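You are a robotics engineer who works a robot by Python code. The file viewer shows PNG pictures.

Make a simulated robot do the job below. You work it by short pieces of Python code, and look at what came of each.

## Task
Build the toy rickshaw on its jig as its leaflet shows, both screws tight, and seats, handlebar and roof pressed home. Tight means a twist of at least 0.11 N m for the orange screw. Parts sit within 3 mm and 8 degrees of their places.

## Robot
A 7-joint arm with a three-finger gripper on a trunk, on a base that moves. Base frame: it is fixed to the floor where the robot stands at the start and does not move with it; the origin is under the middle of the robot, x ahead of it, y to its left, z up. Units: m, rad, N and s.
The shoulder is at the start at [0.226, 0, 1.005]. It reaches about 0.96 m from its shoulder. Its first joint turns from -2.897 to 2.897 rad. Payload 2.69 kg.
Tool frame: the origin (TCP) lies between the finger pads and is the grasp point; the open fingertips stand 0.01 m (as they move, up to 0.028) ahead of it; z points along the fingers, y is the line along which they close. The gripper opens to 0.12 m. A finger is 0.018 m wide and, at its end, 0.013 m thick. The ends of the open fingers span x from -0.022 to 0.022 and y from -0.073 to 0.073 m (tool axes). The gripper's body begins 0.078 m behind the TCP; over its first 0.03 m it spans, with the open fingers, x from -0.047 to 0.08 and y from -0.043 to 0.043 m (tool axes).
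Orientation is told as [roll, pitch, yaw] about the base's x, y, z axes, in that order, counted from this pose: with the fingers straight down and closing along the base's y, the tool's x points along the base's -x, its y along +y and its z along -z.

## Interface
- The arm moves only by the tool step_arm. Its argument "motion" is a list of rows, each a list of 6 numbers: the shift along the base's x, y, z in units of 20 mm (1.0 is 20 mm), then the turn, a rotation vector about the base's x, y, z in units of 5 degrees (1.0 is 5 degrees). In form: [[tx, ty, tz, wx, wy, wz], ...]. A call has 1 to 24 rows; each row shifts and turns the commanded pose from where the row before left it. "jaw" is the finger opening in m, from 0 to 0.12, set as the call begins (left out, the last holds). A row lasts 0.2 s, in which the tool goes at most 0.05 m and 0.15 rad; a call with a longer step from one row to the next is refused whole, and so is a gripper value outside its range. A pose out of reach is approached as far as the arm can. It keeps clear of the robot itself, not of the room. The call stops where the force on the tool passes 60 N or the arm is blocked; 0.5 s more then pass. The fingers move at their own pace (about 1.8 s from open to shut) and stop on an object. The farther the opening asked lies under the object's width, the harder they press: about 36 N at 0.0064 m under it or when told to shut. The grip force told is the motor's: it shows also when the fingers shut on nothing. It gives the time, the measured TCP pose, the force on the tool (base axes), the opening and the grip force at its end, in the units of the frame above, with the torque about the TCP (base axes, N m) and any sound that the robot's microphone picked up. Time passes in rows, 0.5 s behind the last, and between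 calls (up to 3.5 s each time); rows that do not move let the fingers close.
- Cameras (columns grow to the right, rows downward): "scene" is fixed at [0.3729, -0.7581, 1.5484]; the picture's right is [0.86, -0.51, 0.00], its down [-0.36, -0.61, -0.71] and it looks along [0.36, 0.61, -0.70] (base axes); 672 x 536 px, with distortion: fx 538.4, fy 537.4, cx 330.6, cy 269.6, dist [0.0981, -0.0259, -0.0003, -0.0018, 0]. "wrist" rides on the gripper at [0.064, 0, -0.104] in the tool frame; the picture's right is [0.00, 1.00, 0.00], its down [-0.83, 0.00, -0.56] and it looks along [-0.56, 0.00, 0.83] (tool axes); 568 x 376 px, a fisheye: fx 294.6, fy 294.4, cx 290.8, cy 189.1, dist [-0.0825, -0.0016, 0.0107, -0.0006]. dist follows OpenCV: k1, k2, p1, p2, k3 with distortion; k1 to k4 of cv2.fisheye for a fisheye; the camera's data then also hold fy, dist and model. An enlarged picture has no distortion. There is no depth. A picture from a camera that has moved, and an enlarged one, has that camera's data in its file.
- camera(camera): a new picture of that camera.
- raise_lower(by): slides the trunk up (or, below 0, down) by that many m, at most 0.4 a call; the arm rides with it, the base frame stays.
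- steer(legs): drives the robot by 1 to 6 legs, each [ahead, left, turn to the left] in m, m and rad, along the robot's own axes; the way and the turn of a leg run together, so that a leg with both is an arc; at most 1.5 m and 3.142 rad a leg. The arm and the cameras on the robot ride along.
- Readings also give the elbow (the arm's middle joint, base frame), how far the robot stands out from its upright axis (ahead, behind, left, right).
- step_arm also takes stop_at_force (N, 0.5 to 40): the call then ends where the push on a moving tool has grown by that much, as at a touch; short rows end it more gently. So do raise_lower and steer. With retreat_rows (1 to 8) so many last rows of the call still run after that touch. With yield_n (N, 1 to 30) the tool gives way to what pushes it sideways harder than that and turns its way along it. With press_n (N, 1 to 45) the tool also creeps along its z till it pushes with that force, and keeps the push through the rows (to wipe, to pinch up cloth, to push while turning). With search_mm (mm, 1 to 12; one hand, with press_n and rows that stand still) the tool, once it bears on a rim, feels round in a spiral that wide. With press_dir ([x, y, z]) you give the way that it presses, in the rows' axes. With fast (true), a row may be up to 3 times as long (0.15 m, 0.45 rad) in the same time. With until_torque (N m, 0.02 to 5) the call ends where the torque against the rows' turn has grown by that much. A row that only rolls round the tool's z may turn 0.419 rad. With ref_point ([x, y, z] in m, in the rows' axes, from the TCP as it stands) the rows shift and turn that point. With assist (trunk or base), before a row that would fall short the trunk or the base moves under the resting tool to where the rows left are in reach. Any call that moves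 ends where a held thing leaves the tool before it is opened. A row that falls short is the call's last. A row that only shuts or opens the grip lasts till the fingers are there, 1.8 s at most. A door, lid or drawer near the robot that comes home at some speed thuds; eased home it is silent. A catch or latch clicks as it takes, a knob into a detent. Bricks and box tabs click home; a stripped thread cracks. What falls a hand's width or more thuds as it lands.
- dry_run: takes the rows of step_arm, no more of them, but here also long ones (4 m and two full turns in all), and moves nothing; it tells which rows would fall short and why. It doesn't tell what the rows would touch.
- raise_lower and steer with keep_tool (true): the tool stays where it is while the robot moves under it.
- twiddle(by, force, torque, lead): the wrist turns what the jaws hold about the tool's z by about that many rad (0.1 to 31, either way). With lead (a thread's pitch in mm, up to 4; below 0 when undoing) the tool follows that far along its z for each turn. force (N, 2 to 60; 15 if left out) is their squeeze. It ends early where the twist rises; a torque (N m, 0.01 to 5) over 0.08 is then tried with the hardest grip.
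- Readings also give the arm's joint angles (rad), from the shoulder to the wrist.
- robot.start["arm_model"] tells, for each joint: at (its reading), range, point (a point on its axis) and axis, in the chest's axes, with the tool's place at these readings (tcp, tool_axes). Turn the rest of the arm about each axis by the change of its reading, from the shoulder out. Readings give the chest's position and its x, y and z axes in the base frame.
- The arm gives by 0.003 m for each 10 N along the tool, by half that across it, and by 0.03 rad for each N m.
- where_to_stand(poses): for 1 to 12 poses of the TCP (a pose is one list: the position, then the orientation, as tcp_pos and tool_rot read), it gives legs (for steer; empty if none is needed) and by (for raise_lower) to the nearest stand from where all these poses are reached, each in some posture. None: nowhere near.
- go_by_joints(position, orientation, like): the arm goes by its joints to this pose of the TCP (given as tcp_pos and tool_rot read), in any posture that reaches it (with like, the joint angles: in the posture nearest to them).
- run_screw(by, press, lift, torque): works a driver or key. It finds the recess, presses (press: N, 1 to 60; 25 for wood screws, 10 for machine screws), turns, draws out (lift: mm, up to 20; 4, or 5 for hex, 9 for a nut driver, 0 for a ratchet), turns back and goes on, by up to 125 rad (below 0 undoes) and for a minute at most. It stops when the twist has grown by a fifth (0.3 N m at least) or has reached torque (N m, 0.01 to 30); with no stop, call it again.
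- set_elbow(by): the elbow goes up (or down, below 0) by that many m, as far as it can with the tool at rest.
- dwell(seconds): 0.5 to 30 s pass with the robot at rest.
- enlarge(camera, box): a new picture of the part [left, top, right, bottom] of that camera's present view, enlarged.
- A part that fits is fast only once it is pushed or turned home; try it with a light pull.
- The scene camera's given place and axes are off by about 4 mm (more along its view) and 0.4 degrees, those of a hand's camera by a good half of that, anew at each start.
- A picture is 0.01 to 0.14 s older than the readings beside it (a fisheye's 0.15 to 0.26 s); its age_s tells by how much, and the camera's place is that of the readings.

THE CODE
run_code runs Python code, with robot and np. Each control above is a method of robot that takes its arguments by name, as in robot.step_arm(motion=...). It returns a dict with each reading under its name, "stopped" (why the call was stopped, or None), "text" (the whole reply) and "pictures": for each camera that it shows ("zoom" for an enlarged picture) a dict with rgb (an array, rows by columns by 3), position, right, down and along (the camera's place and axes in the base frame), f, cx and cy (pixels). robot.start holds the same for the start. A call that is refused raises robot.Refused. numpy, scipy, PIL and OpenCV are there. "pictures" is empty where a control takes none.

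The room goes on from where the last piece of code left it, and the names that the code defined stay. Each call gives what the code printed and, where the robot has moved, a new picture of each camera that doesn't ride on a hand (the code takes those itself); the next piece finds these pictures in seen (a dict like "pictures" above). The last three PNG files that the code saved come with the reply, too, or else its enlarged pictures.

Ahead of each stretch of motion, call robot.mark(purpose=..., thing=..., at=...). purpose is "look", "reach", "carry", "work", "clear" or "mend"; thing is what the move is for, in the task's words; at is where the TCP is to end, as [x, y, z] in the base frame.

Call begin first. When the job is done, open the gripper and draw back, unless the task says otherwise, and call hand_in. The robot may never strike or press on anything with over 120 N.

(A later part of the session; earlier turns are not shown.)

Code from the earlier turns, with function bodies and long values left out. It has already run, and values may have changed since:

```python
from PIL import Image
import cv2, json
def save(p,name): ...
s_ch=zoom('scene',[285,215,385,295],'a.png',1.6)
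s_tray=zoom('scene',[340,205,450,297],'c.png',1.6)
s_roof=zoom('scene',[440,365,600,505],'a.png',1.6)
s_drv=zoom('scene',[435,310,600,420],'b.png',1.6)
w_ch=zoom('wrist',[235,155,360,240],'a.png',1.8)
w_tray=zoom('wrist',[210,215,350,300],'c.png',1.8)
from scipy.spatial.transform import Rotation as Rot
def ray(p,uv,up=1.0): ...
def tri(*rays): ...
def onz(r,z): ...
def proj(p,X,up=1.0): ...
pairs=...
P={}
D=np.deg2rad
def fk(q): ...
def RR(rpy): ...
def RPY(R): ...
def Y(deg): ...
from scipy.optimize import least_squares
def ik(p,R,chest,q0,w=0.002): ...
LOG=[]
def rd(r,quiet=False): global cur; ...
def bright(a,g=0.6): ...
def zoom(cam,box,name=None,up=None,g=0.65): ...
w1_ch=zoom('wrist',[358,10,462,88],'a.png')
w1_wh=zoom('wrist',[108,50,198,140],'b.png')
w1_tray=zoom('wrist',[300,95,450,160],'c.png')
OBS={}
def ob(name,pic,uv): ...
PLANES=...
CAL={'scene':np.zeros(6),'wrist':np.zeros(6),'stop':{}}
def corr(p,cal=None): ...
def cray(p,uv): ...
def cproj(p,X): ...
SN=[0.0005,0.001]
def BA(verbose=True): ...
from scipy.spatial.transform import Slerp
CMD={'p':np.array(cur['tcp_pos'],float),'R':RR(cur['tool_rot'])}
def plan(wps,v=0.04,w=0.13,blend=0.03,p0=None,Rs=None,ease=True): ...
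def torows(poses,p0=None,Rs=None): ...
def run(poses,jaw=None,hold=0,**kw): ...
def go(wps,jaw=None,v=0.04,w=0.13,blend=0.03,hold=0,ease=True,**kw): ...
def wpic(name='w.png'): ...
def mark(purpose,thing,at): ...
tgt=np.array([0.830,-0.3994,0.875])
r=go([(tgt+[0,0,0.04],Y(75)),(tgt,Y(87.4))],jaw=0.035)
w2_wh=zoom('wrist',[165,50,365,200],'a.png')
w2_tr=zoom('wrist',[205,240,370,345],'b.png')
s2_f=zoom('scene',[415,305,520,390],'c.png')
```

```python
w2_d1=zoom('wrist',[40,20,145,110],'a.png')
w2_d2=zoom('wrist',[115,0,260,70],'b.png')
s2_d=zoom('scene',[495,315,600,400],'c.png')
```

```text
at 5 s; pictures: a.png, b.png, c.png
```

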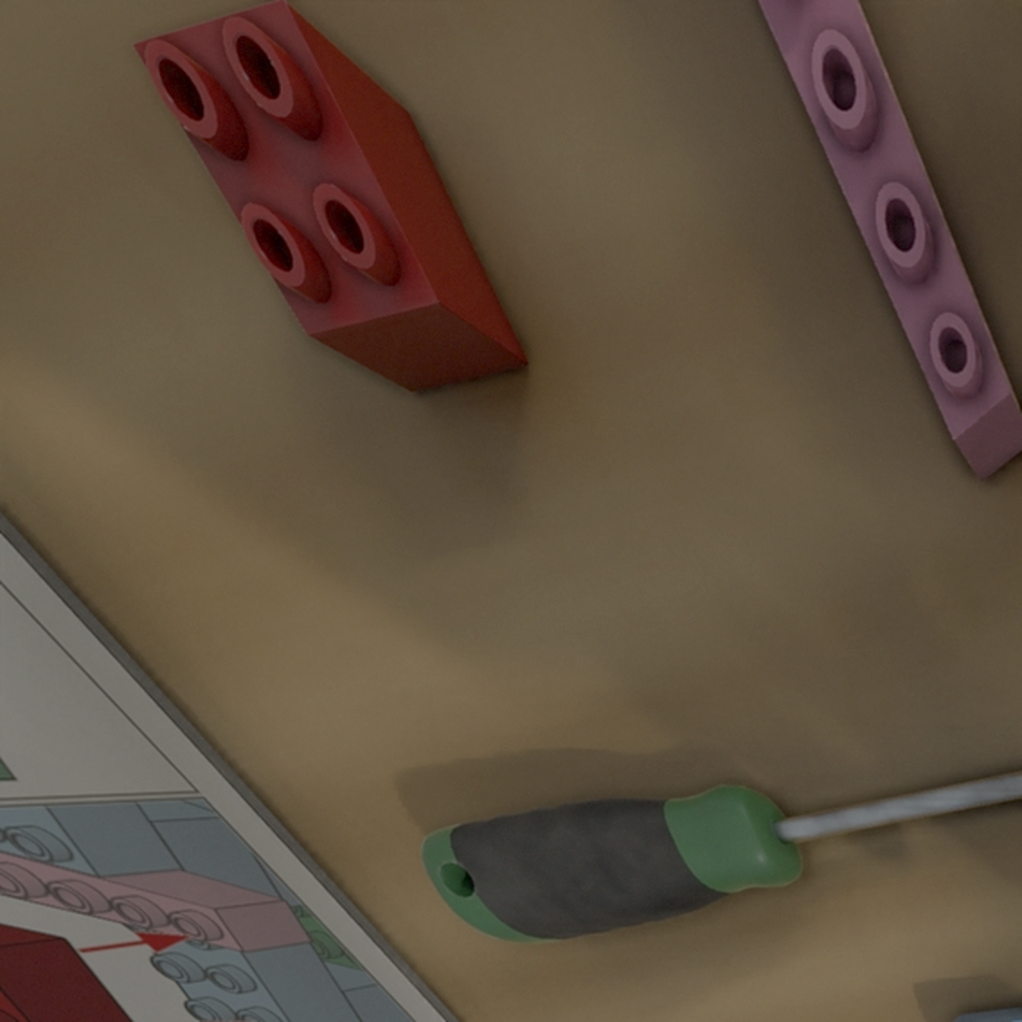

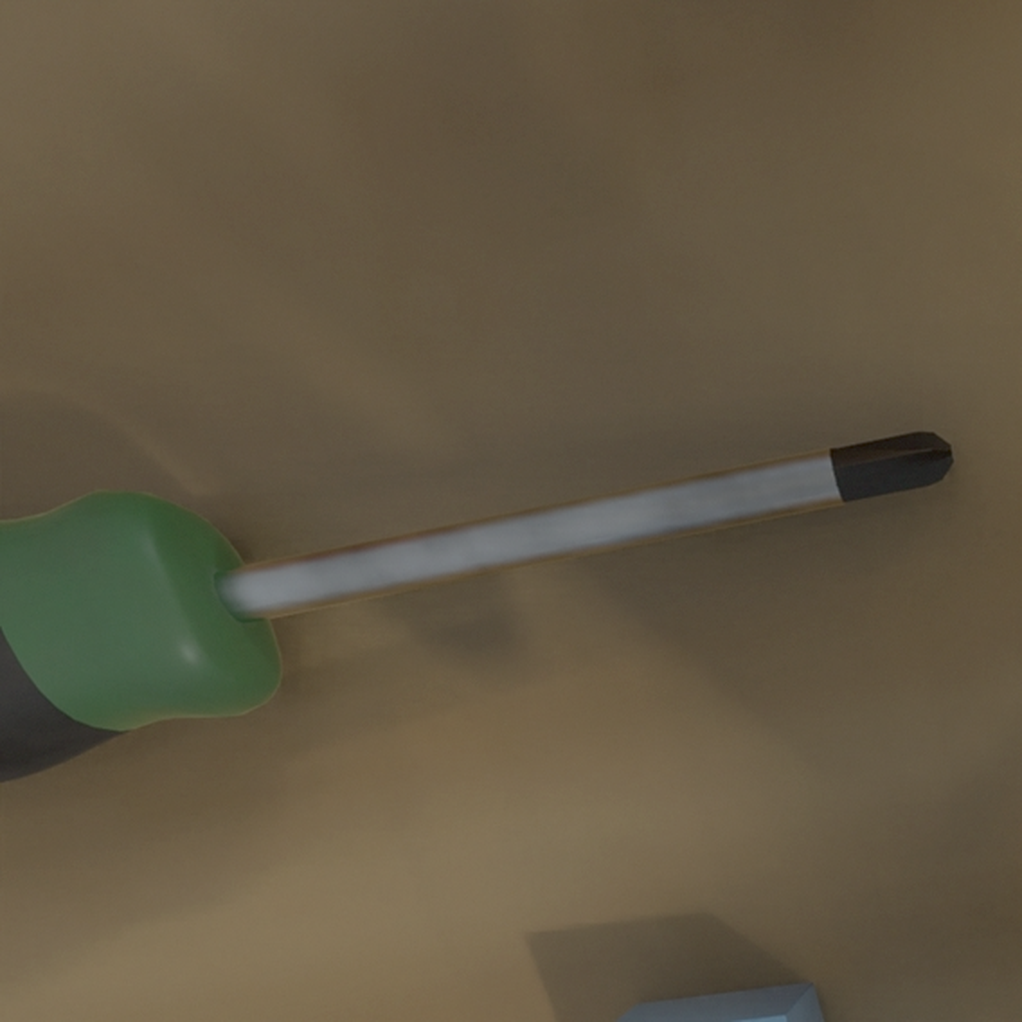

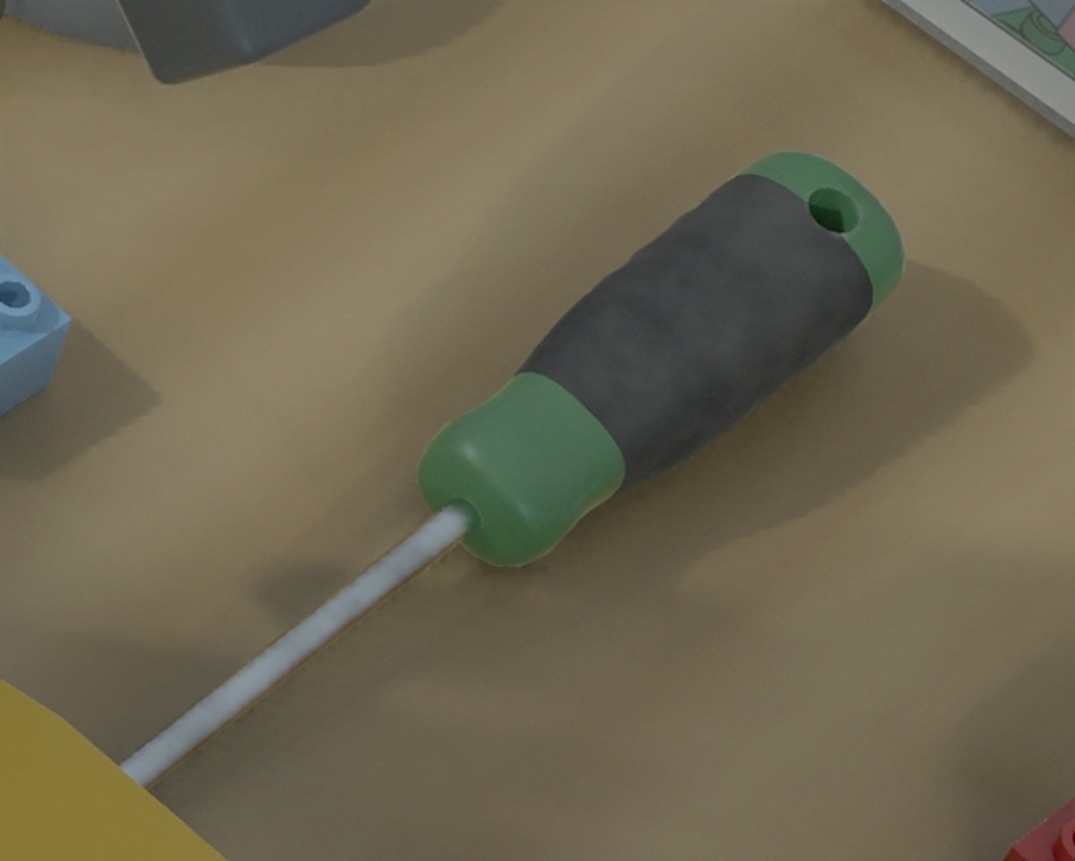

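```python
for k,uv in {'bb1':(265,604),'bb2':(170,617),'bb3':(137,523),'bb4':(235,511),'fw_near':(777,472),'fw_far':(543,471)}.items(): ob(k,w2_wh,uv)
for k,uv in {'screw1':(242,565),'screw2':(188,451),'tray_c1':(325,340),'tray_c1b':(332,281),'ch_holeF':(823.5,741),'ch_c_front_far':(676,722)}.items(): ob(k,w2_tr,uv)
ob('bolt2',w2_tr,(601,669));ob('bolt2',w1_ch,(289,868));ob('bolt2',w1_tray,(639,218))
ob('bbc',w2_wh,(85,472));ob('bbc',s2_f,(860,414));ob('bbc',w1_wh,(842,980)) if False else None
OBS.pop('bbc')
ob('drv_tip',w2_d2,(952,455));ob('drv_tip',w1_wh,(413,631))
ob('drv_neck',w2_d2,(228,594));ob('drv_neck',s2_d,(463,514))
ob('drv_hole',w2_d1,(457,879));ob('drv_hole',s2_d,(833,211))
ob('th_a',w2_wh,(499,601));ob('th_a',s2_f,(630,352))
ob('th_b',w2_wh,(509,745));ob('th_b',s2_f,(559,274))
BA()
def totool(X,r=None):
    r=r or cur
    return RR(r['tool_rot']).T@(np.array(X)-np.array(r['tcp_pos']))
print(totool(P['th_a']),totool(P['th_b']))
for p in (w_ch,w1_ch,w2_wh):
    r=LOG[p['log']] if p['log']>=0 else robot.start
    R=RR(r['tool_rot']);print(totool(p['position'],r),R.T@p['right'],R.T@p['along'])
    a,B,_=fk(np.array(r['joint angles']));Cx=np.array(r['chest axes']).T
    print('  fk',Cx@a+np.array(r['chest position']),r['tcp_pos'],np.rad2deg(RPY(Cx@B)),r['chest position'])
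```

```text
cost 76.6 n 127
scene [-0.4236 -0.6859 -4.0643 -1.2205 -2.7373 -6.3727] 
  sd [1.9902 1.8836 2.7134 1.1239 1.8978 1.7821] 
wrist [-0.3315 -0.4373  0.3555 -4.6638 -6.5121 -2.4123] 
  sd [0.8136 1.3703 1.7974 1.3632 1.8469 1.9456]
stop -1 [-0.37  0.28 -0.83  0.36  3.43  0.78]
stop 0 [ 0.35 -0.27 -0.21 -0.76 -0.64  2.14]
stop 1 [  0.02   0.     1.2    2.22  -0.07 -11.22]
ch_holeR [ 0.7758 -0.0525  0.7979] [0.7 0.8 2.3] [0.6, 0.5, 0.1]
ch_holeF [ 0.7816 -0.103   0.7979] [0.7 0.7 2.3] [0.8, 0.8, 1.1, 1.4]
ch_c_rear_near [ 0.7382 -0.002   0.7979] [0.8 0.9 2.3] [0.9, 0.9, 0.4]
ch_c_rear_far [0.8011 0.0054 0.7978] [0.8 0.8 2.3] [0.3, 0.4, 0.3]
ch_c_front_near [ 0.7516 -0.1203  0.7978] [0.7 0.7 2.3] [1.2, 2.3, 0.4]
ch_c_front_far [ 0.8147 -0.1132  0.7979] [0.6 0.6 2.3] [0.9, 1.1, 1.0, 0.9, 0.9]
bolt [ 0.7284 -0.0953  0.7686] [0.7 0.7 2.3] [0.8, 0.2, 0.4]
b_F1 [0.9639 0.0003 0.8126] [0.9 0.9 2.4] [0.3, 0.3]
b_F2 [0.9875 0.005  0.8126] [1.  1.  2.4] [0.3, 0.4]
b_F3 [1.0116 0.0058 0.8126] [1.  1.  2.4] [0.4, 0.4]
b_R1 [0.9475 0.1413 0.8123] [1.2 1.3 2.4] [0.2, 0.2]
b_R2 [0.9951 0.1469 0.8124] [1.3 1.4 2.4] [0.2, 0.1]
b_scR [0.9783 0.0822 0.7677] [1.2 1.2 2.4] [0.1, 0.1]
b_s1 [0.9704 0.0562 0.7677] [1.1 1.1 2.4] [0.1, 0.2]
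b_s2 [0.9921 0.0588 0.7677] [1.1 1.1 2.4] [0.1, 0.1]
b_pR [0.9988 0.0886 0.7677] [1.2 1.2 2.4] [0.1, 0.2]
b_bench2 [0.9908 0.1229 0.7677] [1.3 1.3 2.4] [0.5, 0.9]
screw1 [ 0.9084 -0.1582  0.7856] [0.6 0.6 2.3] [0.7, 1.0, 1.4, 1.5]
screw2 [ 0.9131 -0.1979  0.7855] [0.6 0.6 2.3] [0.6, 1.2, 0.8, 1.1]
tray_c1 [ 0.883  -0.2213  0.7781] [0.6 0.6 2.3] [0.3, 1.7, 0.7, 0.6]
tray_c1b [ 0.8834 -0.2214  0.7634] [0.6 0.6 2.4] [1.9, 0.3, 1.9]
tray_c2 [0.8567 0.0067 0.7781] [0.8 0.9 2.4] [1.5, 1.3]
tray_c3 [ 0.9478 -0.2144  0.7782] [0.7 0.6 2.4] [2.3, 0.8, 5.2]
bb1 [ 0.8981 -0.3826  0.786 ] [0.7 0.7 2.4] [0.7, 1.5, 1.8]
bb2 [ 0.914  -0.3815  0.786 ] [0.7 0.7 2.4] [0.3, 1.0, 0.8]
bb3 [ 0.9151 -0.3975  0.786 ] [0.7 0.7 2.4] [0.8, 0.5, 0.4]
bb4 [ 0.8992 -0.3987  0.786 ] [0.7 0.7 2.4] [0.3, 0.9, 0.6]
pk1 [ 1.0001 -0.1323  0.786 ] [0.9 0.7 2.4] [1.1, 0.4, 1.0]
pk2 [ 1.0078 -0.1465  0.786 ] [0.9 0.7 2.4] [0.2, 0.5, 0.4]
pk3 [ 1.0142 -0.1249  0.786 ] [0.9 0.8 2.4] [0.1, 0.4, 0.4]
pk4 [ 1.0217 -0.139   0.786 ] [0.9 0.8 2.4] [0.9, 0.4, 1.3]
fw_near [ 0.8143 -0.4     0.7836] [0.7 0.8 2.4] [2.6, 0.2, 1.3]
fw_far [ 0.8504 -0.402   0.7842] [0.7 0.7 2.4] [1.9, 0.7, 1.2]
roof_f1 [ 0.7769 -0.4766  0.7621] [0.9 0.9 2.4] [0.2, 0.1]
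bolt2 [ 0.8314 -0.0836  0.7689] [0.7 0.8 2.4] [0.8, 0.6, 0.2]
drv_tip [ 0.857  -0.4758  0.7709] [0.8 0.9 2.5] [1.2, 1.6]
drv_neck [ 0.9592 -0.4654  0.7733] [1.  0.9 2.5] [0.9, 1.3]
drv_hole [ 1.0479 -0.4584  0.7922] [1.4 1.  2.5] [0.8, 0.5]
th_a [ 0.849  -0.4094  0.8526] [0.8 0.8 2.4] [0.5, 0.7]
th_b [ 0.8502 -0.3911  0.8517] [0.7 0.8 2.4] [0.7, 0.9]
[ 0.0098 -0.0185  0.0236] [-0.0084 -0.0189  0.0245]
[ 0.0635  0.     -0.1026] [0.0054 1.     0.0009] [-0.5581  0.0023  0.8297]
  fk [ 0.5681 -0.0803  1.0489] [0.5685, -0.0815, 1.0501] [0.0294 0.0221 0.0705] [0.1257, -0.0, 1.0054]
[ 0.0638  0.001  -0.1046] [ 0.0057  1.     -0.0006] [-0.5559  0.0036  0.8312]
  fk [ 0.8218 -0.2323  1.0487] [0.8201, -0.2328, 1.048] [ 0.0352  0.0393 -0.0326] [0.3795, -0.1511, 1.0053]
[ 0.0636  0.0003 -0.1025] [0.0035 1.     0.    ] [-0.5568  0.0019  0.8305]
  fk [ 0.8325 -0.3984  0.8763] [0.831, -0.3987, 0.8762] [ 0.0819  0.1641 87.5259] [0.3799, -0.1513, 1.0055]
at 5 s; pictures: none, as the robot has not moved
```

```python
SN[:]=[0.001,0.004]
BA()
MOUNT_R=np.array([[0.005,1,0.0],[-0.8305,0.0042,-0.557],[-0.557,0.0026,0.8305]]).T
U,_,Vt=np.linalg.svd(MOUNT_R);MOUNT_R=U@Vt
MOUNT_T=np.array([0.0637,0.0003,-0.1036])
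def vt(p):
    "tool pose from a corrected wrist picture"
    q=corr(p);M=np.stack([q['right'],q['down'],q['along']],1);d=CAL['wrist']
    M0=M@Rot.from_rotvec(d[3:]).as_matrix().T;pos=q['position']-M0@d[:3]
    R=M0@MOUNT_R.T
    return pos-R@MOUNT_T,R
def tovt(X,p):
    a,R=vt(p);return (np.array(X)-a)@R
for p in (w_ch,w1_ch,w2_wh):
    a,R=vt(p);print(a,np.rad2deg(RPY(R)))
print(tovt(P['th_a'],w2_wh),tovt(P['th_b'],w2_wh))
def onplane(r,p0,n):
    o,d=r;return o+d*((np.array(p0)-o)@n)/(d@n)
a,R=vt(w2_wh)
for uv,y in [((499,601),-1),((509,745),-1),((839,481),1),((826,642),1),((821,711),1),((811,843),1),((384,846),-1),((429,1010),-1),((945,690),1),((917,886),1)]:
    print(uv,tovt(onplane(cray(w2_wh,uv),a+R[:,1]*y*0.01765,R[:,1]),w2_wh), tovt(onplane(cray(w2_wh,uv),a+R[:,2]*0.0245,R[:,2]),w2_wh))
```

```text
cost 42.1 n 127
scene [ 0.3025 -0.9411 -3.7386 -1.2755 -4.0265 -4.586 ] 
  sd [2.4062 2.0727 3.4903 1.3711 2.3945 2.4121] 
wrist [-0.2207 -0.1682  0.6032 -2.598  -4.6582 -0.1685] 
  sd [1.1169 1.5597 1.8643 2.4866 2.6927 2.7725]
stop -1 [-0.12  0.1  -0.05 -0.77  4.24  2.51]
stop 0 [ 0.1  -0.12 -0.64 -2.09 -1.56  2.95]
stop 1 [  0.02   0.06   0.57   5.5   -0.98 -11.23]
ch_holeR [ 0.7755 -0.0518  0.7977] [1.2 1.2 2.5] [0.6, 0.5, 0.2]
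ch_holeF [ 0.7814 -0.1023  0.7976] [1.1 1.1 2.5] [0.6, 0.8, 0.9, 0.8]
ch_c_rear_near [ 0.7379 -0.0011  0.7976] [1.3 1.3 2.5] [0.6, 1.1, 0.6]
ch_c_rear_far [0.8009 0.0062 0.7976] [1.3 1.3 2.5] [0.4, 0.5, 0.2]
ch_c_front_near [ 0.7513 -0.1196  0.7976] [1.1 1.1 2.5] [1.1, 2.1, 0.4]
ch_c_front_far [ 0.8144 -0.1125  0.7976] [1.1 1.  2.5] [0.7, 1.0, 1.0, 1.0, 1.5]
bolt [ 0.7281 -0.0945  0.7685] [1.2 1.1 2.5] [0.9, 0.3, 0.5]
b_F1 [0.964  0.0013 0.8117] [1.5 1.4 2.5] [0.4, 0.5]
b_F2 [0.9876 0.006  0.8117] [1.6 1.4 2.5] [0.3, 0.4]
b_F3 [1.0116 0.0068 0.8117] [1.6 1.5 2.5] [0.5, 0.5]
b_R1 [0.9478 0.1426 0.8115] [1.8 1.9 2.6] [0.2, 0.2]
b_R2 [0.9953 0.1481 0.8115] [1.9 2.  2.6] [0.1, 0.1]
b_scR [0.9784 0.0834 0.7667] [1.8 1.7 2.7] [0.1, 0.1]
b_s1 [0.9705 0.0574 0.7667] [1.7 1.6 2.7] [0.1, 0.2]
b_s2 [0.9922 0.06   0.7667] [1.8 1.7 2.7] [0.2, 0.2]
b_pR [0.9989 0.0898 0.7667] [1.8 1.8 2.7] [0.1, 0.1]
b_bench2 [0.9909 0.1242 0.7667] [1.9 1.9 2.7] [0.5, 1.0]
screw1 [ 0.9082 -0.1574  0.7849] [1.2 1.  2.5] [0.9, 1.1, 1.3, 1.4]
screw2 [ 0.9128 -0.197   0.7849] [1.2 1.  2.5] [0.8, 1.3, 0.7, 0.8]
tray_c1 [ 0.8827 -0.2205  0.7775] [1.2 1.  2.5] [0.5, 1.8, 0.8, 0.4]
tray_c1b [ 0.8831 -0.2206  0.7627] [1.2 1.  2.6] [1.6, 0.3, 1.6]
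tray_c2 [0.8566 0.0077 0.7775] [1.4 1.4 2.5] [1.3, 1.3]
tray_c3 [ 0.9475 -0.2137  0.7775] [1.3 1.  2.5] [2.5, 0.5, 4.6]
bb1 [ 0.8978 -0.3819  0.7849] [1.2 1.2 2.6] [0.7, 1.4, 1.8]
bb2 [ 0.9137 -0.3807  0.785 ] [1.2 1.2 2.6] [0.4, 0.9, 0.8]
bb3 [ 0.9148 -0.3968  0.785 ] [1.3 1.2 2.6] [0.7, 0.4, 0.3]
bb4 [ 0.899  -0.3979  0.785 ] [1.2 1.2 2.6] [0.5, 0.9, 0.7]
pk1 [ 1.0001 -0.1313  0.785 ] [1.5 1.2 2.6] [1.1, 0.4, 1.0]
pk2 [ 1.0077 -0.1455  0.785 ] [1.5 1.2 2.6] [0.2, 0.5, 0.4]
pk3 [ 1.0142 -0.1239  0.785 ] [1.5 1.2 2.6] [0.1, 0.3, 0.4]
pk4 [ 1.0216 -0.1381  0.785 ] [1.6 1.2 2.6] [0.9, 0.2, 1.2]
fw_near [ 0.814  -0.3992  0.7828] [1.2 1.2 2.6] [2.7, 0.4, 1.4]
fw_far [ 0.85   -0.4012  0.7833] [1.2 1.2 2.6] [1.7, 0.5, 0.9]
roof_f1 [ 0.7765 -0.4758  0.7612] [1.4 1.4 2.6] [0.1, 0.1]
bolt2 [ 0.8311 -0.0828  0.7686] [1.2 1.1 2.6] [1.3, 0.8, 0.3]
drv_tip [ 0.8566 -0.4751  0.7697] [1.3 1.4 2.7] [0.7, 1.0]
drv_neck [ 0.9587 -0.4648  0.7724] [1.5 1.4 2.7] [0.9, 1.3]
drv_hole [ 1.0473 -0.4579  0.7913] [1.9 1.5 2.7] [1.0, 0.6]
th_a [ 0.8487 -0.4087  0.8519] [1.2 1.2 2.5] [0.4, 0.6]
th_b [ 0.8499 -0.3905  0.8509] [1.2 1.2 2.5] [0.7, 0.9]
[ 0.5683 -0.0816  1.0489] [-0.0914  0.2204  0.1123]
[ 0.8201 -0.2321  1.0484] [-0.083   0.0425  0.037 ]
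[ 0.8319 -0.398   0.876 ] [ 0.0773 -0.1349 86.9359]
[ 0.0099 -0.0174  0.0241] [-0.0084 -0.0176  0.0251]
(499, 601) [ 0.0091 -0.0176  0.0259] [ 0.0097 -0.0175  0.0245]
(509, 745) [-0.0086 -0.0177  0.0256] [-0.008  -0.0175  0.0245]
(839, 481) [0.0236 0.0177 0.0221] [0.0228 0.018  0.0245]
(826, 642) [0.0063 0.0177 0.0219] [0.0051 0.018  0.0245]
(821, 711) [-0.0017  0.0177  0.0213] [-0.0034  0.0181  0.0245]
(811, 843) [-0.0187  0.0177  0.0205] [-0.0214  0.0182  0.0245]
(384, 846) [ 0.0184 -0.0177 -0.0359] [-0.0221 -0.0336  0.0245]
(429, 1010) [-0.0009 -0.0177 -0.0296] [-0.0483 -0.0307  0.0245]
(945, 690) [ 0.0279  0.0177 -0.0323] [-0.0007  0.0318  0.0245]
(917, 886) [ 0.013   0.0176 -0.0324] [-0.0277  0.0318  0.0245]
at 5 s; pictures: none, as the robot has not moved
```

```python
def setch():
    global CH_O,CH_U,CH_L,CH_YAW
    rm=(P['ch_c_rear_near']+P['ch_c_rear_far'])/2;fm=(P['ch_c_front_near']+P['ch_c_front_far'])/2
    u=fm-rm;u[2]=0;u/=np.linalg.norm(u)
    CH_O=P['ch_holeF'].copy();CH_U=u;CH_L=np.cross([0,0,1],u);CH_YAW=np.rad2deg(np.arctan2(CH_L[1],CH_L[0]))
setch();print(CH_O,CH_U,CH_L,CH_YAW)
def toch(X): d=np.array(X)-CH_O;return np.round(np.array([d@CH_U,d@CH_L,d[2]])*1000,1)
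def ch(u,l,z): return CH_O+(u*CH_U+l*CH_L+np.array([0,0,z]))/1000
def T(*a): 
    X,e=tri(*[cray(p,uv) for p,uv in a]);return X,np.round(e,2)
for k in P:
    if k.startswith('ch_'): print(k,toch(P[k]))
for n,a in {
 'fork near tip top outer':[(s_ch,(719,728)),(w_ch,(66,561)),(w1_ch,(21,539)),(w2_tr,(892,606))],
 'fork near tip top inner':[(s_ch,(756,709)),(w_ch,(74,595)),(w1_ch,(20,594)),(w2_tr,(851,609))],
 'fork far tip top inner':[(s_ch,(836,663)),(w_ch,(93,669)),(w1_ch,(17,703)),(w2_tr,(765,618))],
 'fork far tip top outer':[(s_ch,(871,645)),(w_ch,(101,701)),(w1_ch,(15,755)),(w2_tr,(723,621))],
 'fork near tip bottom outer':[(s_ch,(718,781)),(w_ch,(75,517)),(w2_tr,(882,547))],
 'fork near root top outer':[(s_ch,(591,611)),(w1_ch,(233,514)),(w2_tr,(901,702))],
 'groove front edge near':[(s_ch,(274,399)),(w1_ch,(726,356))],
 'groove rear edge near':[(s_ch,(226,352)),(w1_ch,(825,343))],
 'pinF top':[(s_ch,(538,554)),(w_ch,(321,545)),(w1_ch,(319,485))],
 'pinR top':[(s_ch,(534,299)),(w_ch,(646,690)),(w1_ch,(600,710))],
}.items():
    X,e=T(*a);print(n,toch(X),e)
# side-plane measures
for n,uv,l in [('slot floor rear',(677,733),-17.5),('slot floor front',(703,758),-17.5),('slot rear chamfer low',(677,706),-17.5),('slot rear top',(664,680),-17.5),('groove floor rear',(240,400),-32),('groove floor front',(260,420),-32)]:
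    print(n,toch(onplane(cray(s_ch,uv),ch(0,l,0),CH_L)))
def crop(p,box,name,k=4,g=0.5,marks=None):
    up=p['up'];im=Image.fromarray(bright(p['rgb'],g))
    im=im.resize((int((box[2]-box[0])*k),int((box[3]-box[1])*k)),Image.BICUBIC,box=[b/up for b in box]);a=np.array(im)
    if marks is not None:
        for uv in marks: cv2.drawMarker(a,(int(round((uv[0]+.5-box[0])*k)),int(round((uv[1]+.5-box[1])*k))),(255,0,0),cv2.MARKER_CROSS,10,1)
    Image.fromarray(a).save(name)
def ortho(p,O,ex,ey,xr,yr,name,s=16,g=0.5,grid=5):
    xs=np.arange(xr[0],xr[1],1/s);ys=np.arange(yr[1],yr[0],-1/s)
    X,Yy=np.meshgrid(xs,ys);W=np.array(O)+(X.reshape(-1,1)*ex+Yy.reshape(-1,1)*ey)/1000
    uv=proj(corr(p),W).astype(np.float32).reshape(X.shape+(2,))
    a=cv2.remap(bright(p['rgb'],g),uv[...,0],uv[...,1],cv2.INTER_CUBIC);b=a.copy()
    for x in np.arange(np.ceil(xr[0]/grid)*grid,xr[1],grid):
        c=int(round((x-xr[0])*s));cv2.line(b,(c,0),(c,a.shape[0]),(255,255,0),1)
    for y in np.arange(np.ceil(yr[0]/grid)*grid,yr[1],grid):
        c=int(round((yr[1]-y)*s));cv2.line(b,(0,c),(a.shape[1],c),(255,255,0),1)
    a=cv2.addWeighted(a,.75,b,.25,0)
    for x in np.arange(np.ceil(xr[0]/grid)*grid,xr[1],grid): cv2.putText(a,'%g'%x,(int((x-xr[0])*s)+2,14),0,.45,(255,255,255),1)
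    for y in np.arange(np.ceil(yr[0]/grid)*grid,yr[1],grid): cv2.putText(a,'%g'%y,(2,int((yr[1]-y)*s)-2),0,.45,(255,255,255),1)
    if name: Image.fromarray(a).save(name)
    return a
EZ=np.array([0,0,1.])
a=ortho(w_ch,ch(0,-17.5,0),CH_U,EZ,(25,60),(-18,5),None,s=24,g=.4);b=ortho(s_ch,ch(0,-17.5,0),CH_U,EZ,(25,60),(-18,5),None,s=24,g=.4);save(np.vstack([a,b]),'a.png')
a=ortho(w_ch,ch(0,-31.7,0),CH_U,EZ,(-92,-57),(-18,5),None,s=24,g=.4);b=ortho(s_ch,ch(0,-31.7,0),CH_U,EZ,(-92,-57),(-18,5),None,s=24,g=.4);save(np.vstack([a,b]),'b.png')
```

```text
[ 0.7814 -0.1023  0.7976] [ 0.1132 -0.9936  0.    ] [ 0.9936  0.1132 -0.    ] 6.497575969025271
ch_holeR [-50.9  -0.1   0. ]
ch_holeF [0. 0. 0.]
ch_c_rear_near [-105.4  -31.7    0. ]
ch_c_rear_far [-105.6   31.7   -0. ]
ch_c_front_near [ 13.8 -31.8  -0. ]
ch_c_front_far [13.9 31.7 -0. ]
fork near tip top outer [ 52.1 -17.5   0.2] [0.24 0.28 0.43 0.32]
fork near tip top inner [52.1 -9.  -0. ] [0.18 0.14 0.22 0.24]
fork far tip top inner [52.1  9.1  0.4] [0.58 0.08 0.34 0.37]
fork far tip top outer [52.1 17.8  0. ] [0.34 0.19 0.05 0.17]
fork near tip bottom outer [ 52.2 -17.7 -13.4] [0.2  0.09 0.14]
fork near root top outer [ 14.3 -17.9   0.1] [0.07 0.22 0.22]
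groove front edge near [-67.7 -31.7  -0.2] [0.01 0.01]
groove rear edge near [-83.9 -31.7   0.1] [0.04 0.04]
pinF top [  2.2 -20.9   7.2] [0.12 0.14 0.19]
pinR top [-55.3  21.1   6.2] [0.1  0.18 0.08]
slot floor rear [ 40.  -17.5 -10.9]
slot floor front [ 47.7 -17.5 -11. ]
slot rear chamfer low [ 39.8 -17.5  -4. ]
slot rear top [ 35.8 -17.5  -0.5]
groove floor rear [-79.1 -32.   -8.8]
groove floor front [-72.4 -32.   -9. ]
at 5 s; pictures: a.png, b.png
```

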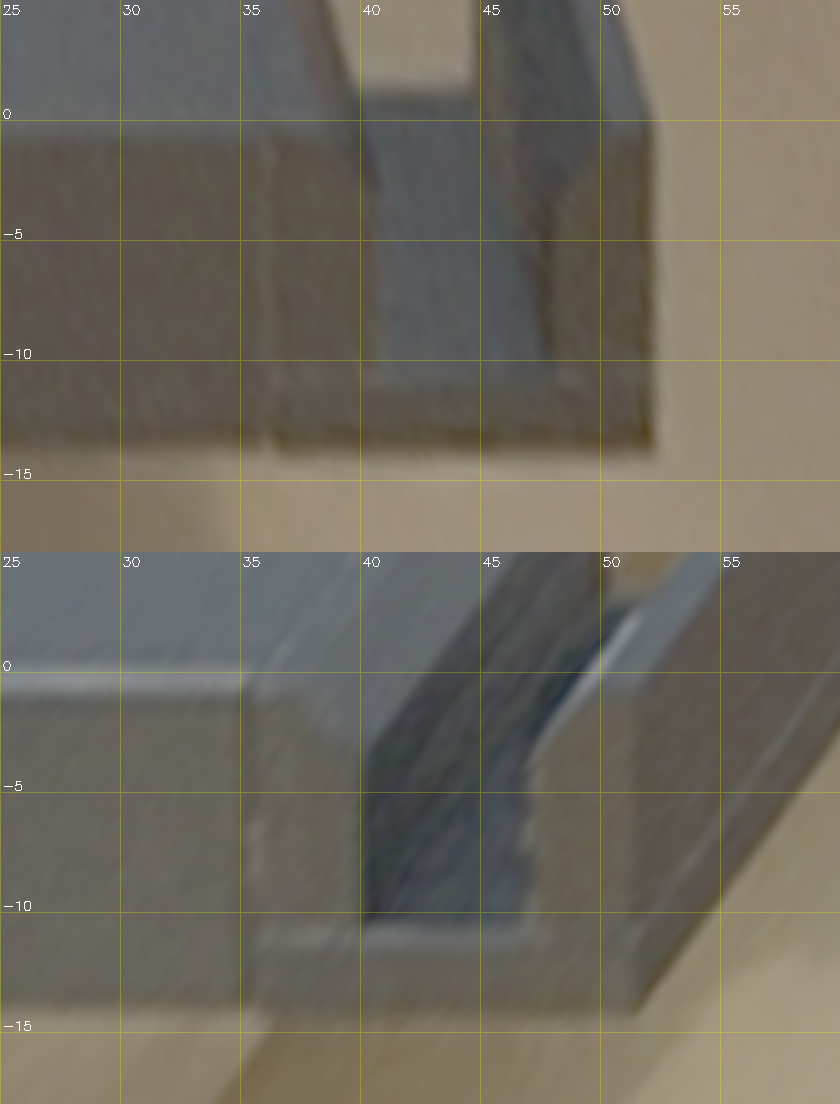

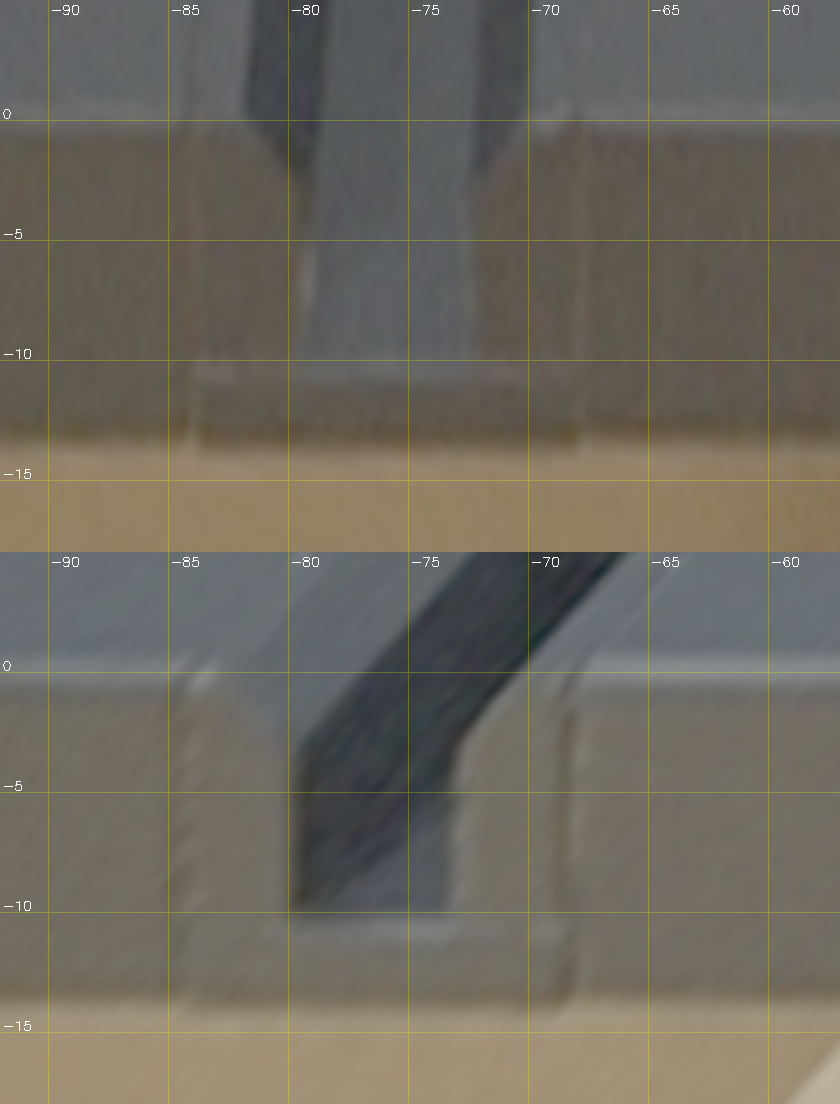

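```python
def rel(p,target,Rt=None):
    "command pose that takes the visually found tool pose of picture p to target"
    a,R=vt(p);cp,cR=LOG[p['log']]['cmd']
    return cp+(np.array(target)-a), (cR if Rt is None else Rt@R.T@cR)
fw=(P['fw_near']+P['fw_far'])/2
gp,gR=rel(w2_wh,fw+[0,0.0003,0.036])
print(gp)
mark('reach','front wheel',gp)
go([(gp,gR)],v=0.02)
go([(gp,gR)],jaw=0.009)
w3=wpic('a.png')
w3_wh=zoom('wrist',[120,70,380,240],'b.png')
s3=zoom('scene',[415,320,520,405],'c.png')
```

```text
[ 0.8301 -0.4013  0.818 ]
t 6.4 p [0.8308, -0.4004, 0.819] rot [ 0.06  0.11 87.38] F [-0.3, 0.5, -0.4] M [0.01, -0.05, 0.0] gap 0.0353 grip 0.1 q [-0.421, 1.838, 1.602, 2.049, 1.344, 1.419, 0.007] stop: None ["joints allow a turn about the tool's z of: [2.967, -3.142]"]
   meas-cmd mm [0.7 0.9 1. ] deg [-0.11  0.06 -0.02]
t 7.4 p [0.8307, -0.4005, 0.819] rot [ 0.06  0.23 87.38] F [0.8, 0.2, -0.3] M [0.02, -0.01, 0.02] gap 0.0084 grip 0.0 q [-0.421, 1.838, 1.602, 2.049, 1.344, 1.419, 0.007] stop: None ['mean force: [0.08, 0.24, 0.04]', "joints allow a turn about the tool's z of: [2.967, -3.142]"]
   meas-cmd mm [0.6 0.8 1. ] deg [-0.23  0.07 -0.02]
at 7 s; pictures: scene, a.png, b.png, c.png
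```

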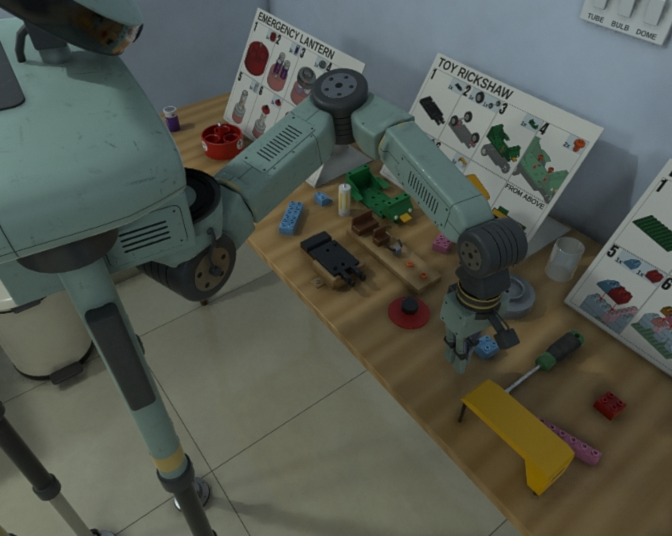

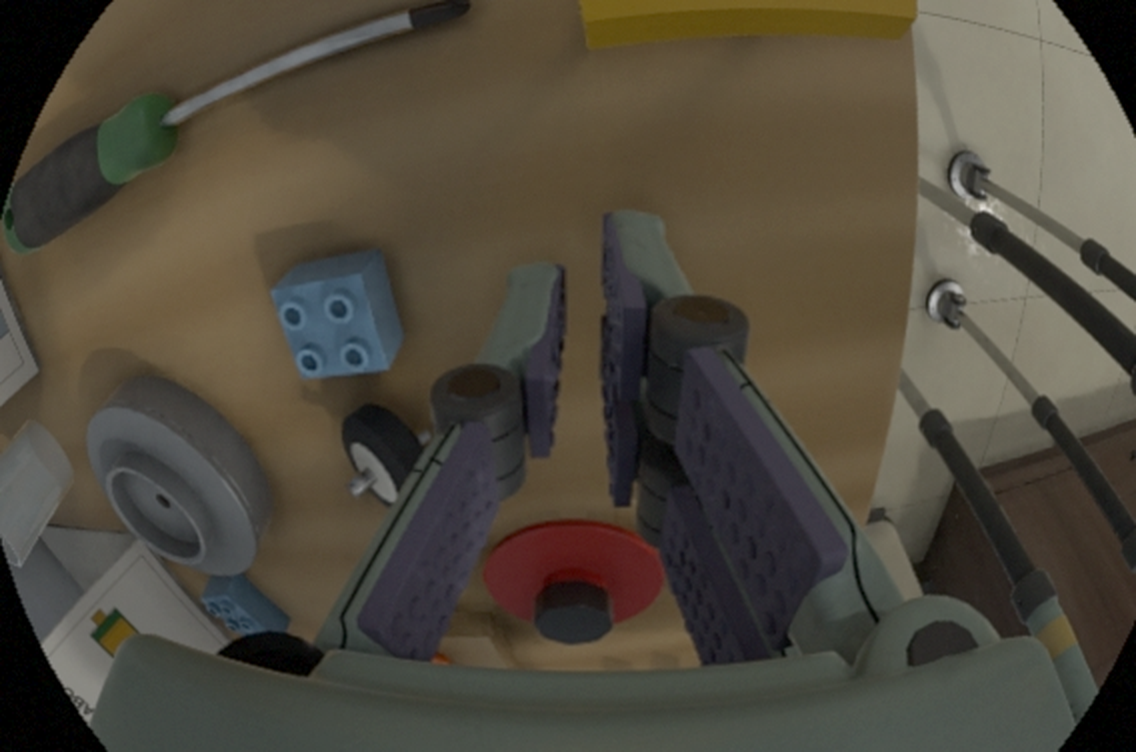

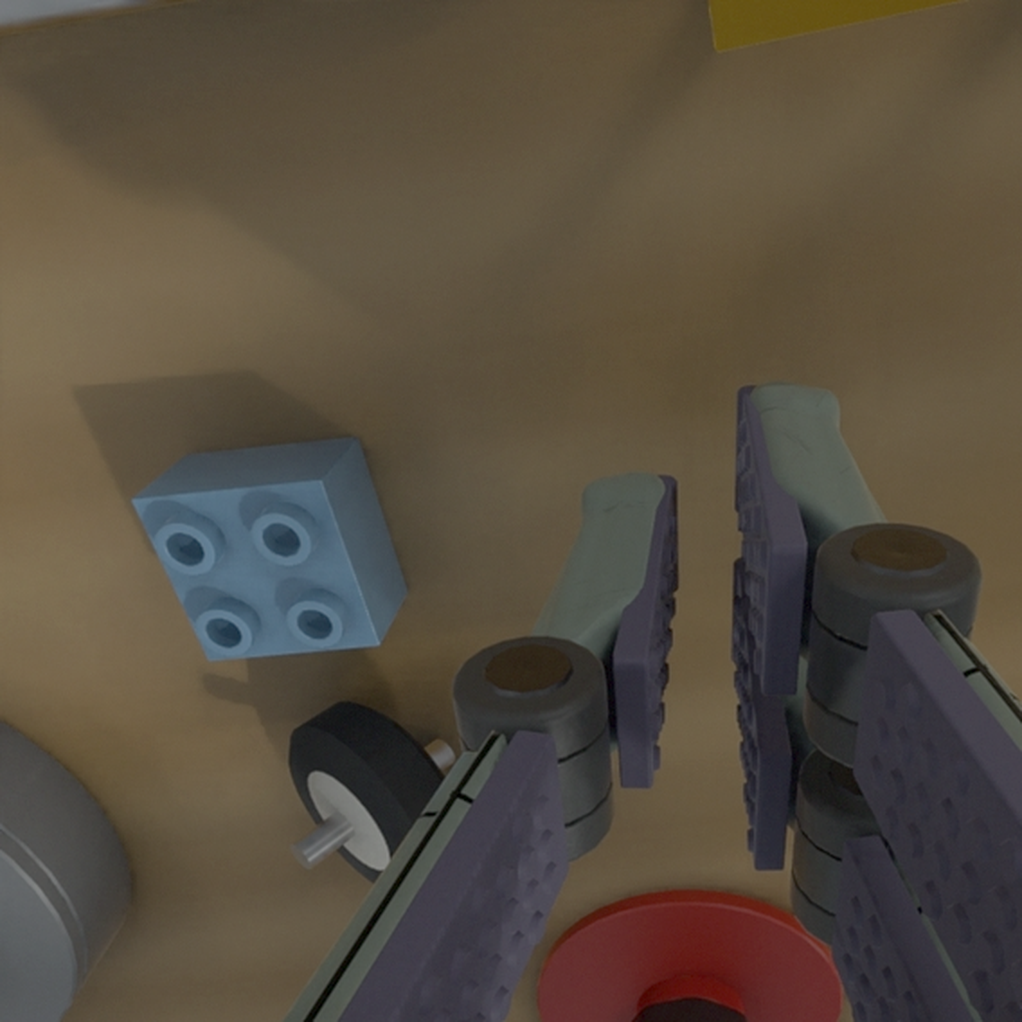

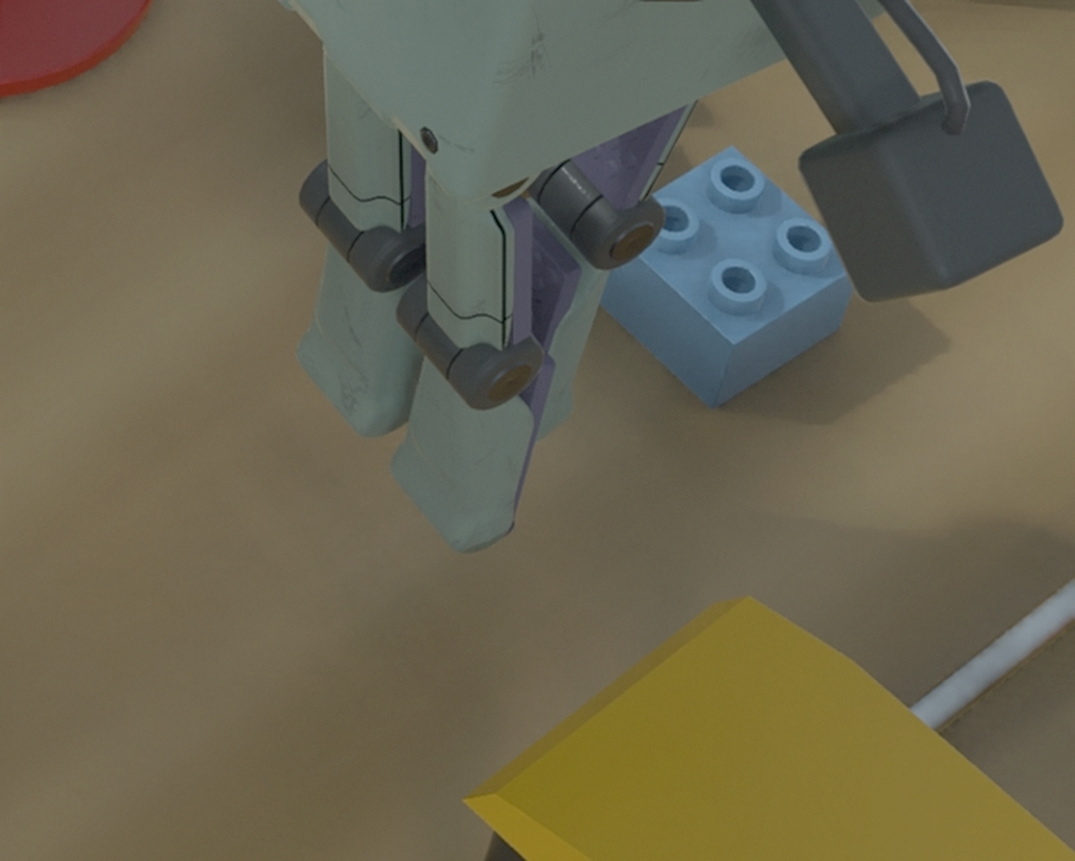

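```python
w3b=wpic('a.png')
w3_wh2=zoom('wrist',[120,140,270,290],'b.png')
w3_fi=zoom('wrist',[240,90,350,200],'c.png')
```

```text
at 7 s; pictures: a.png, b.png, c.png
```

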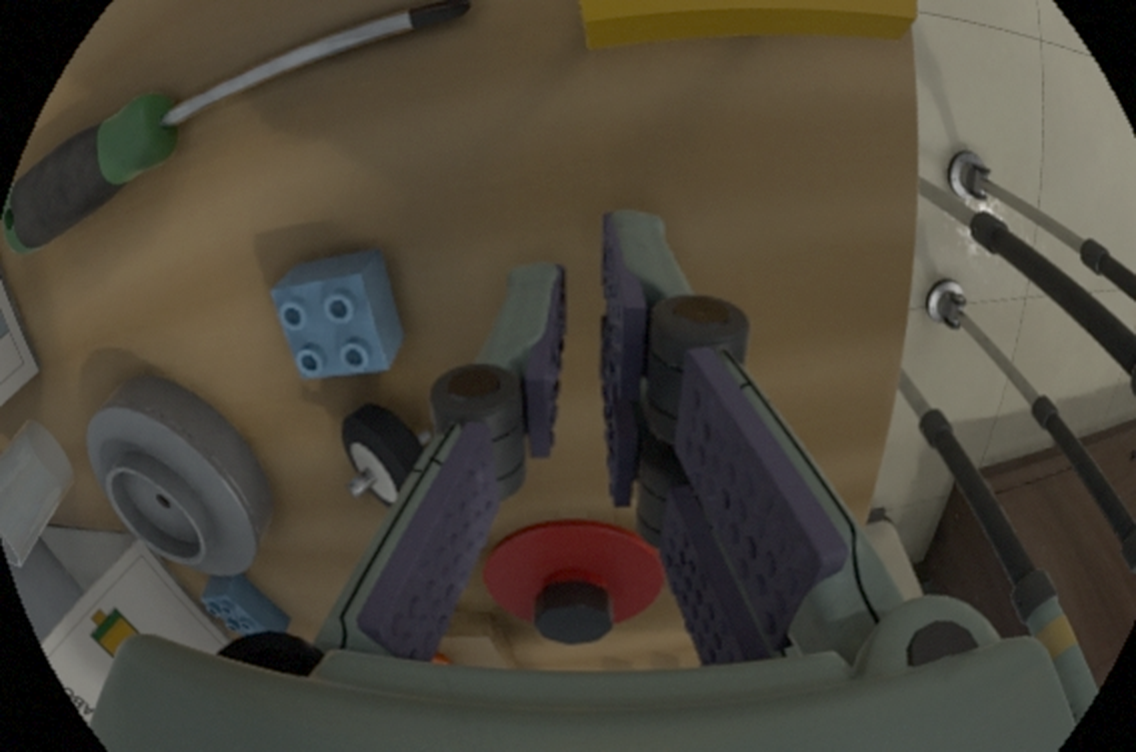

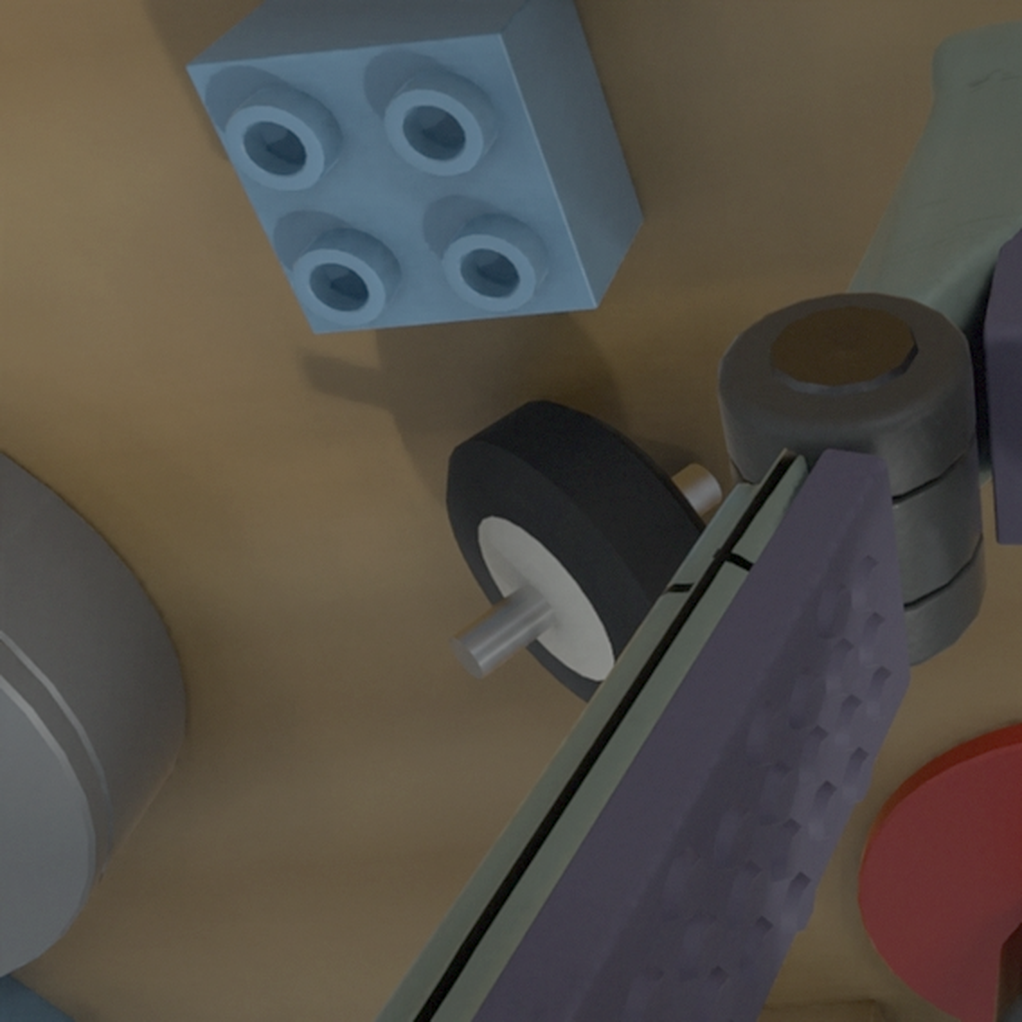

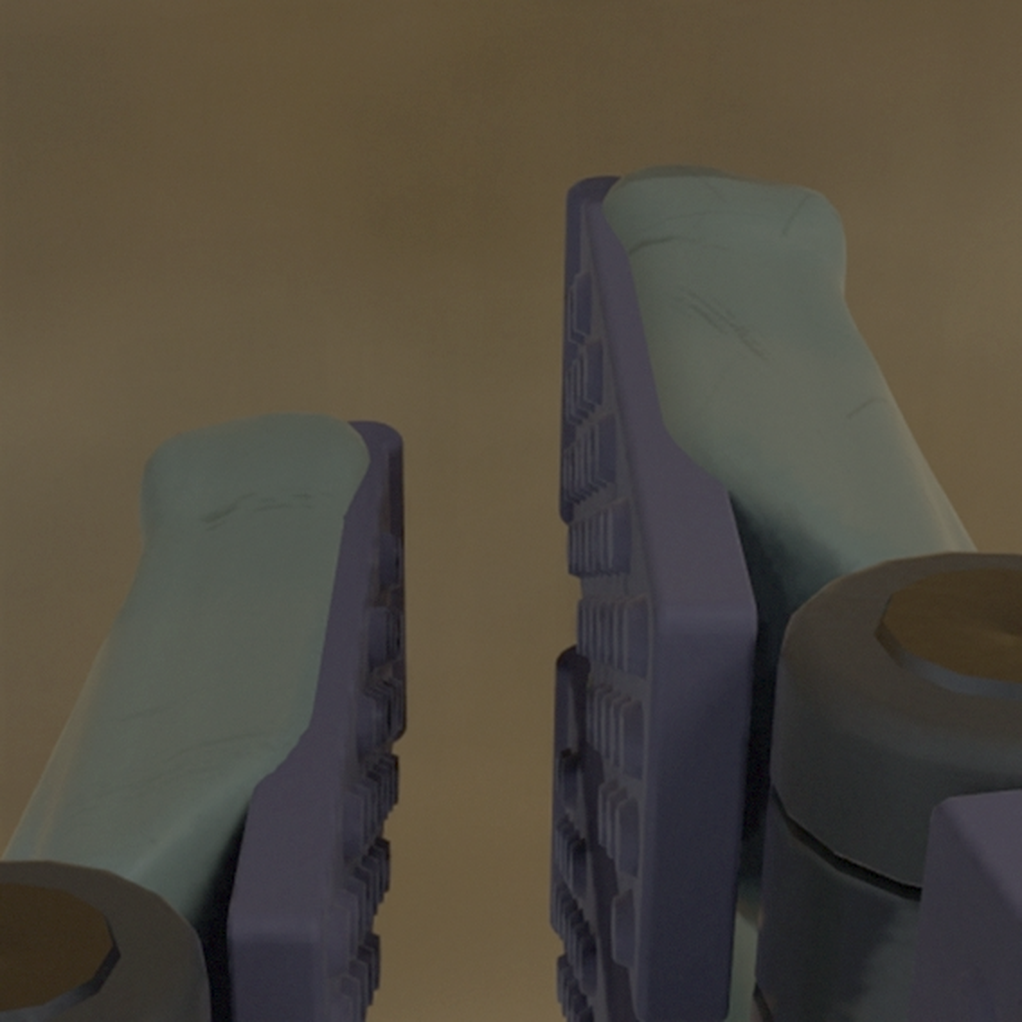

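```python
for k,uv in {'bb1':(490,273),'bb2':(339,287),'bb3':(275,149),'bb4':(435,132)}.items(): ob(k,w3_wh2,uv)
ob('drv_tip',w3b,(470,6));ob('drv_neck',w3b,(169,119))
BA(['bb','drv'])
a,R=vt(w3b);print(a,np.rad2deg(RPY(R)))
e1=onz(cray(w3_wh2,(467,657)),0.783);e2=onz(cray(w3_wh2,(707,484)),0.783);print(e1,e2,np.linalg.norm(e1-e2),np.rad2deg(np.arctan2(*(e1-e2)[[1,0]])))
# hub size from the first look
ax=P['fw_far']-P['fw_near'];ax/=np.linalg.norm(ax)
for uv in [(607,471),(713,471)]: print('hub side',(onz(cray(w2_wh,uv),0.783)-fw)@ax)
a=ortho(s2_f,fw-ax*0.008,np.cross(ax,EZ),EZ,(-25,25),(-25,25),'a.png',s=16)
```

```text
cost 48.7 n 139
scene [ 0.3846 -1.2203 -3.1131 -1.2965 -3.4801 -3.9582] 
  sd [2.3889 2.0435 3.319  1.355  2.344  2.3477] 
wrist [-0.4211  0.3144  0.9389 -2.3674 -4.8136 -0.9469] 
  sd [1.0608 1.5331 1.8636 2.3777 2.6448 2.7215]
stop -1 [ 0.02  0.08  0.02 -0.32  3.83  1.  ]
stop 0 [-0.01 -0.19 -0.45 -1.74 -1.55  1.59]
stop 1 [ -0.02  -0.67   0.91   5.73  -0.22 -12.57]
stop 3 [-0.01  0.82 -0.56 -0.73 -2.07  3.9 ]
tray_c3 [ 0.9477 -0.2142  0.778 ] [1.1 0.9 2.4] [2.6, 0.5, 4.6]
bb1 [ 0.8979 -0.3822  0.7855] [1.1 1.1 2.4] [0.7, 1.5, 1.9, 0.1]
bb2 [ 0.9139 -0.3811  0.7856] [1.1 1.1 2.4] [0.5, 1.0, 0.5, 0.3]
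bb3 [ 0.9149 -0.397   0.7856] [1.1 1.1 2.4] [0.7, 0.8, 0.5, 0.8]
bb4 [ 0.899  -0.3982  0.7856] [1.1 1.1 2.4] [0.5, 1.2, 0.3, 0.4]
drv_tip [ 0.8567 -0.4753  0.7703] [1.2 1.3 2.6] [0.6, 1.2, 1.2]
drv_neck [ 0.9587 -0.4651  0.7727] [1.4 1.3 2.5] [1.5, 1.1, 3.3]
drv_hole [ 1.0473 -0.4582  0.7917] [1.7 1.3 2.6] [1.0, 0.6]
[ 0.8311 -0.4004  0.8173] [-0.0188  0.2523 87.6292]
[ 0.917  -0.3255  0.783 ] [ 0.882  -0.3519  0.783 ] 0.04379537235945455 37.00898369555677
hub side 0.008475666286839706
hub side -0.008036621351764603
at 7 s; pictures: a.png
```

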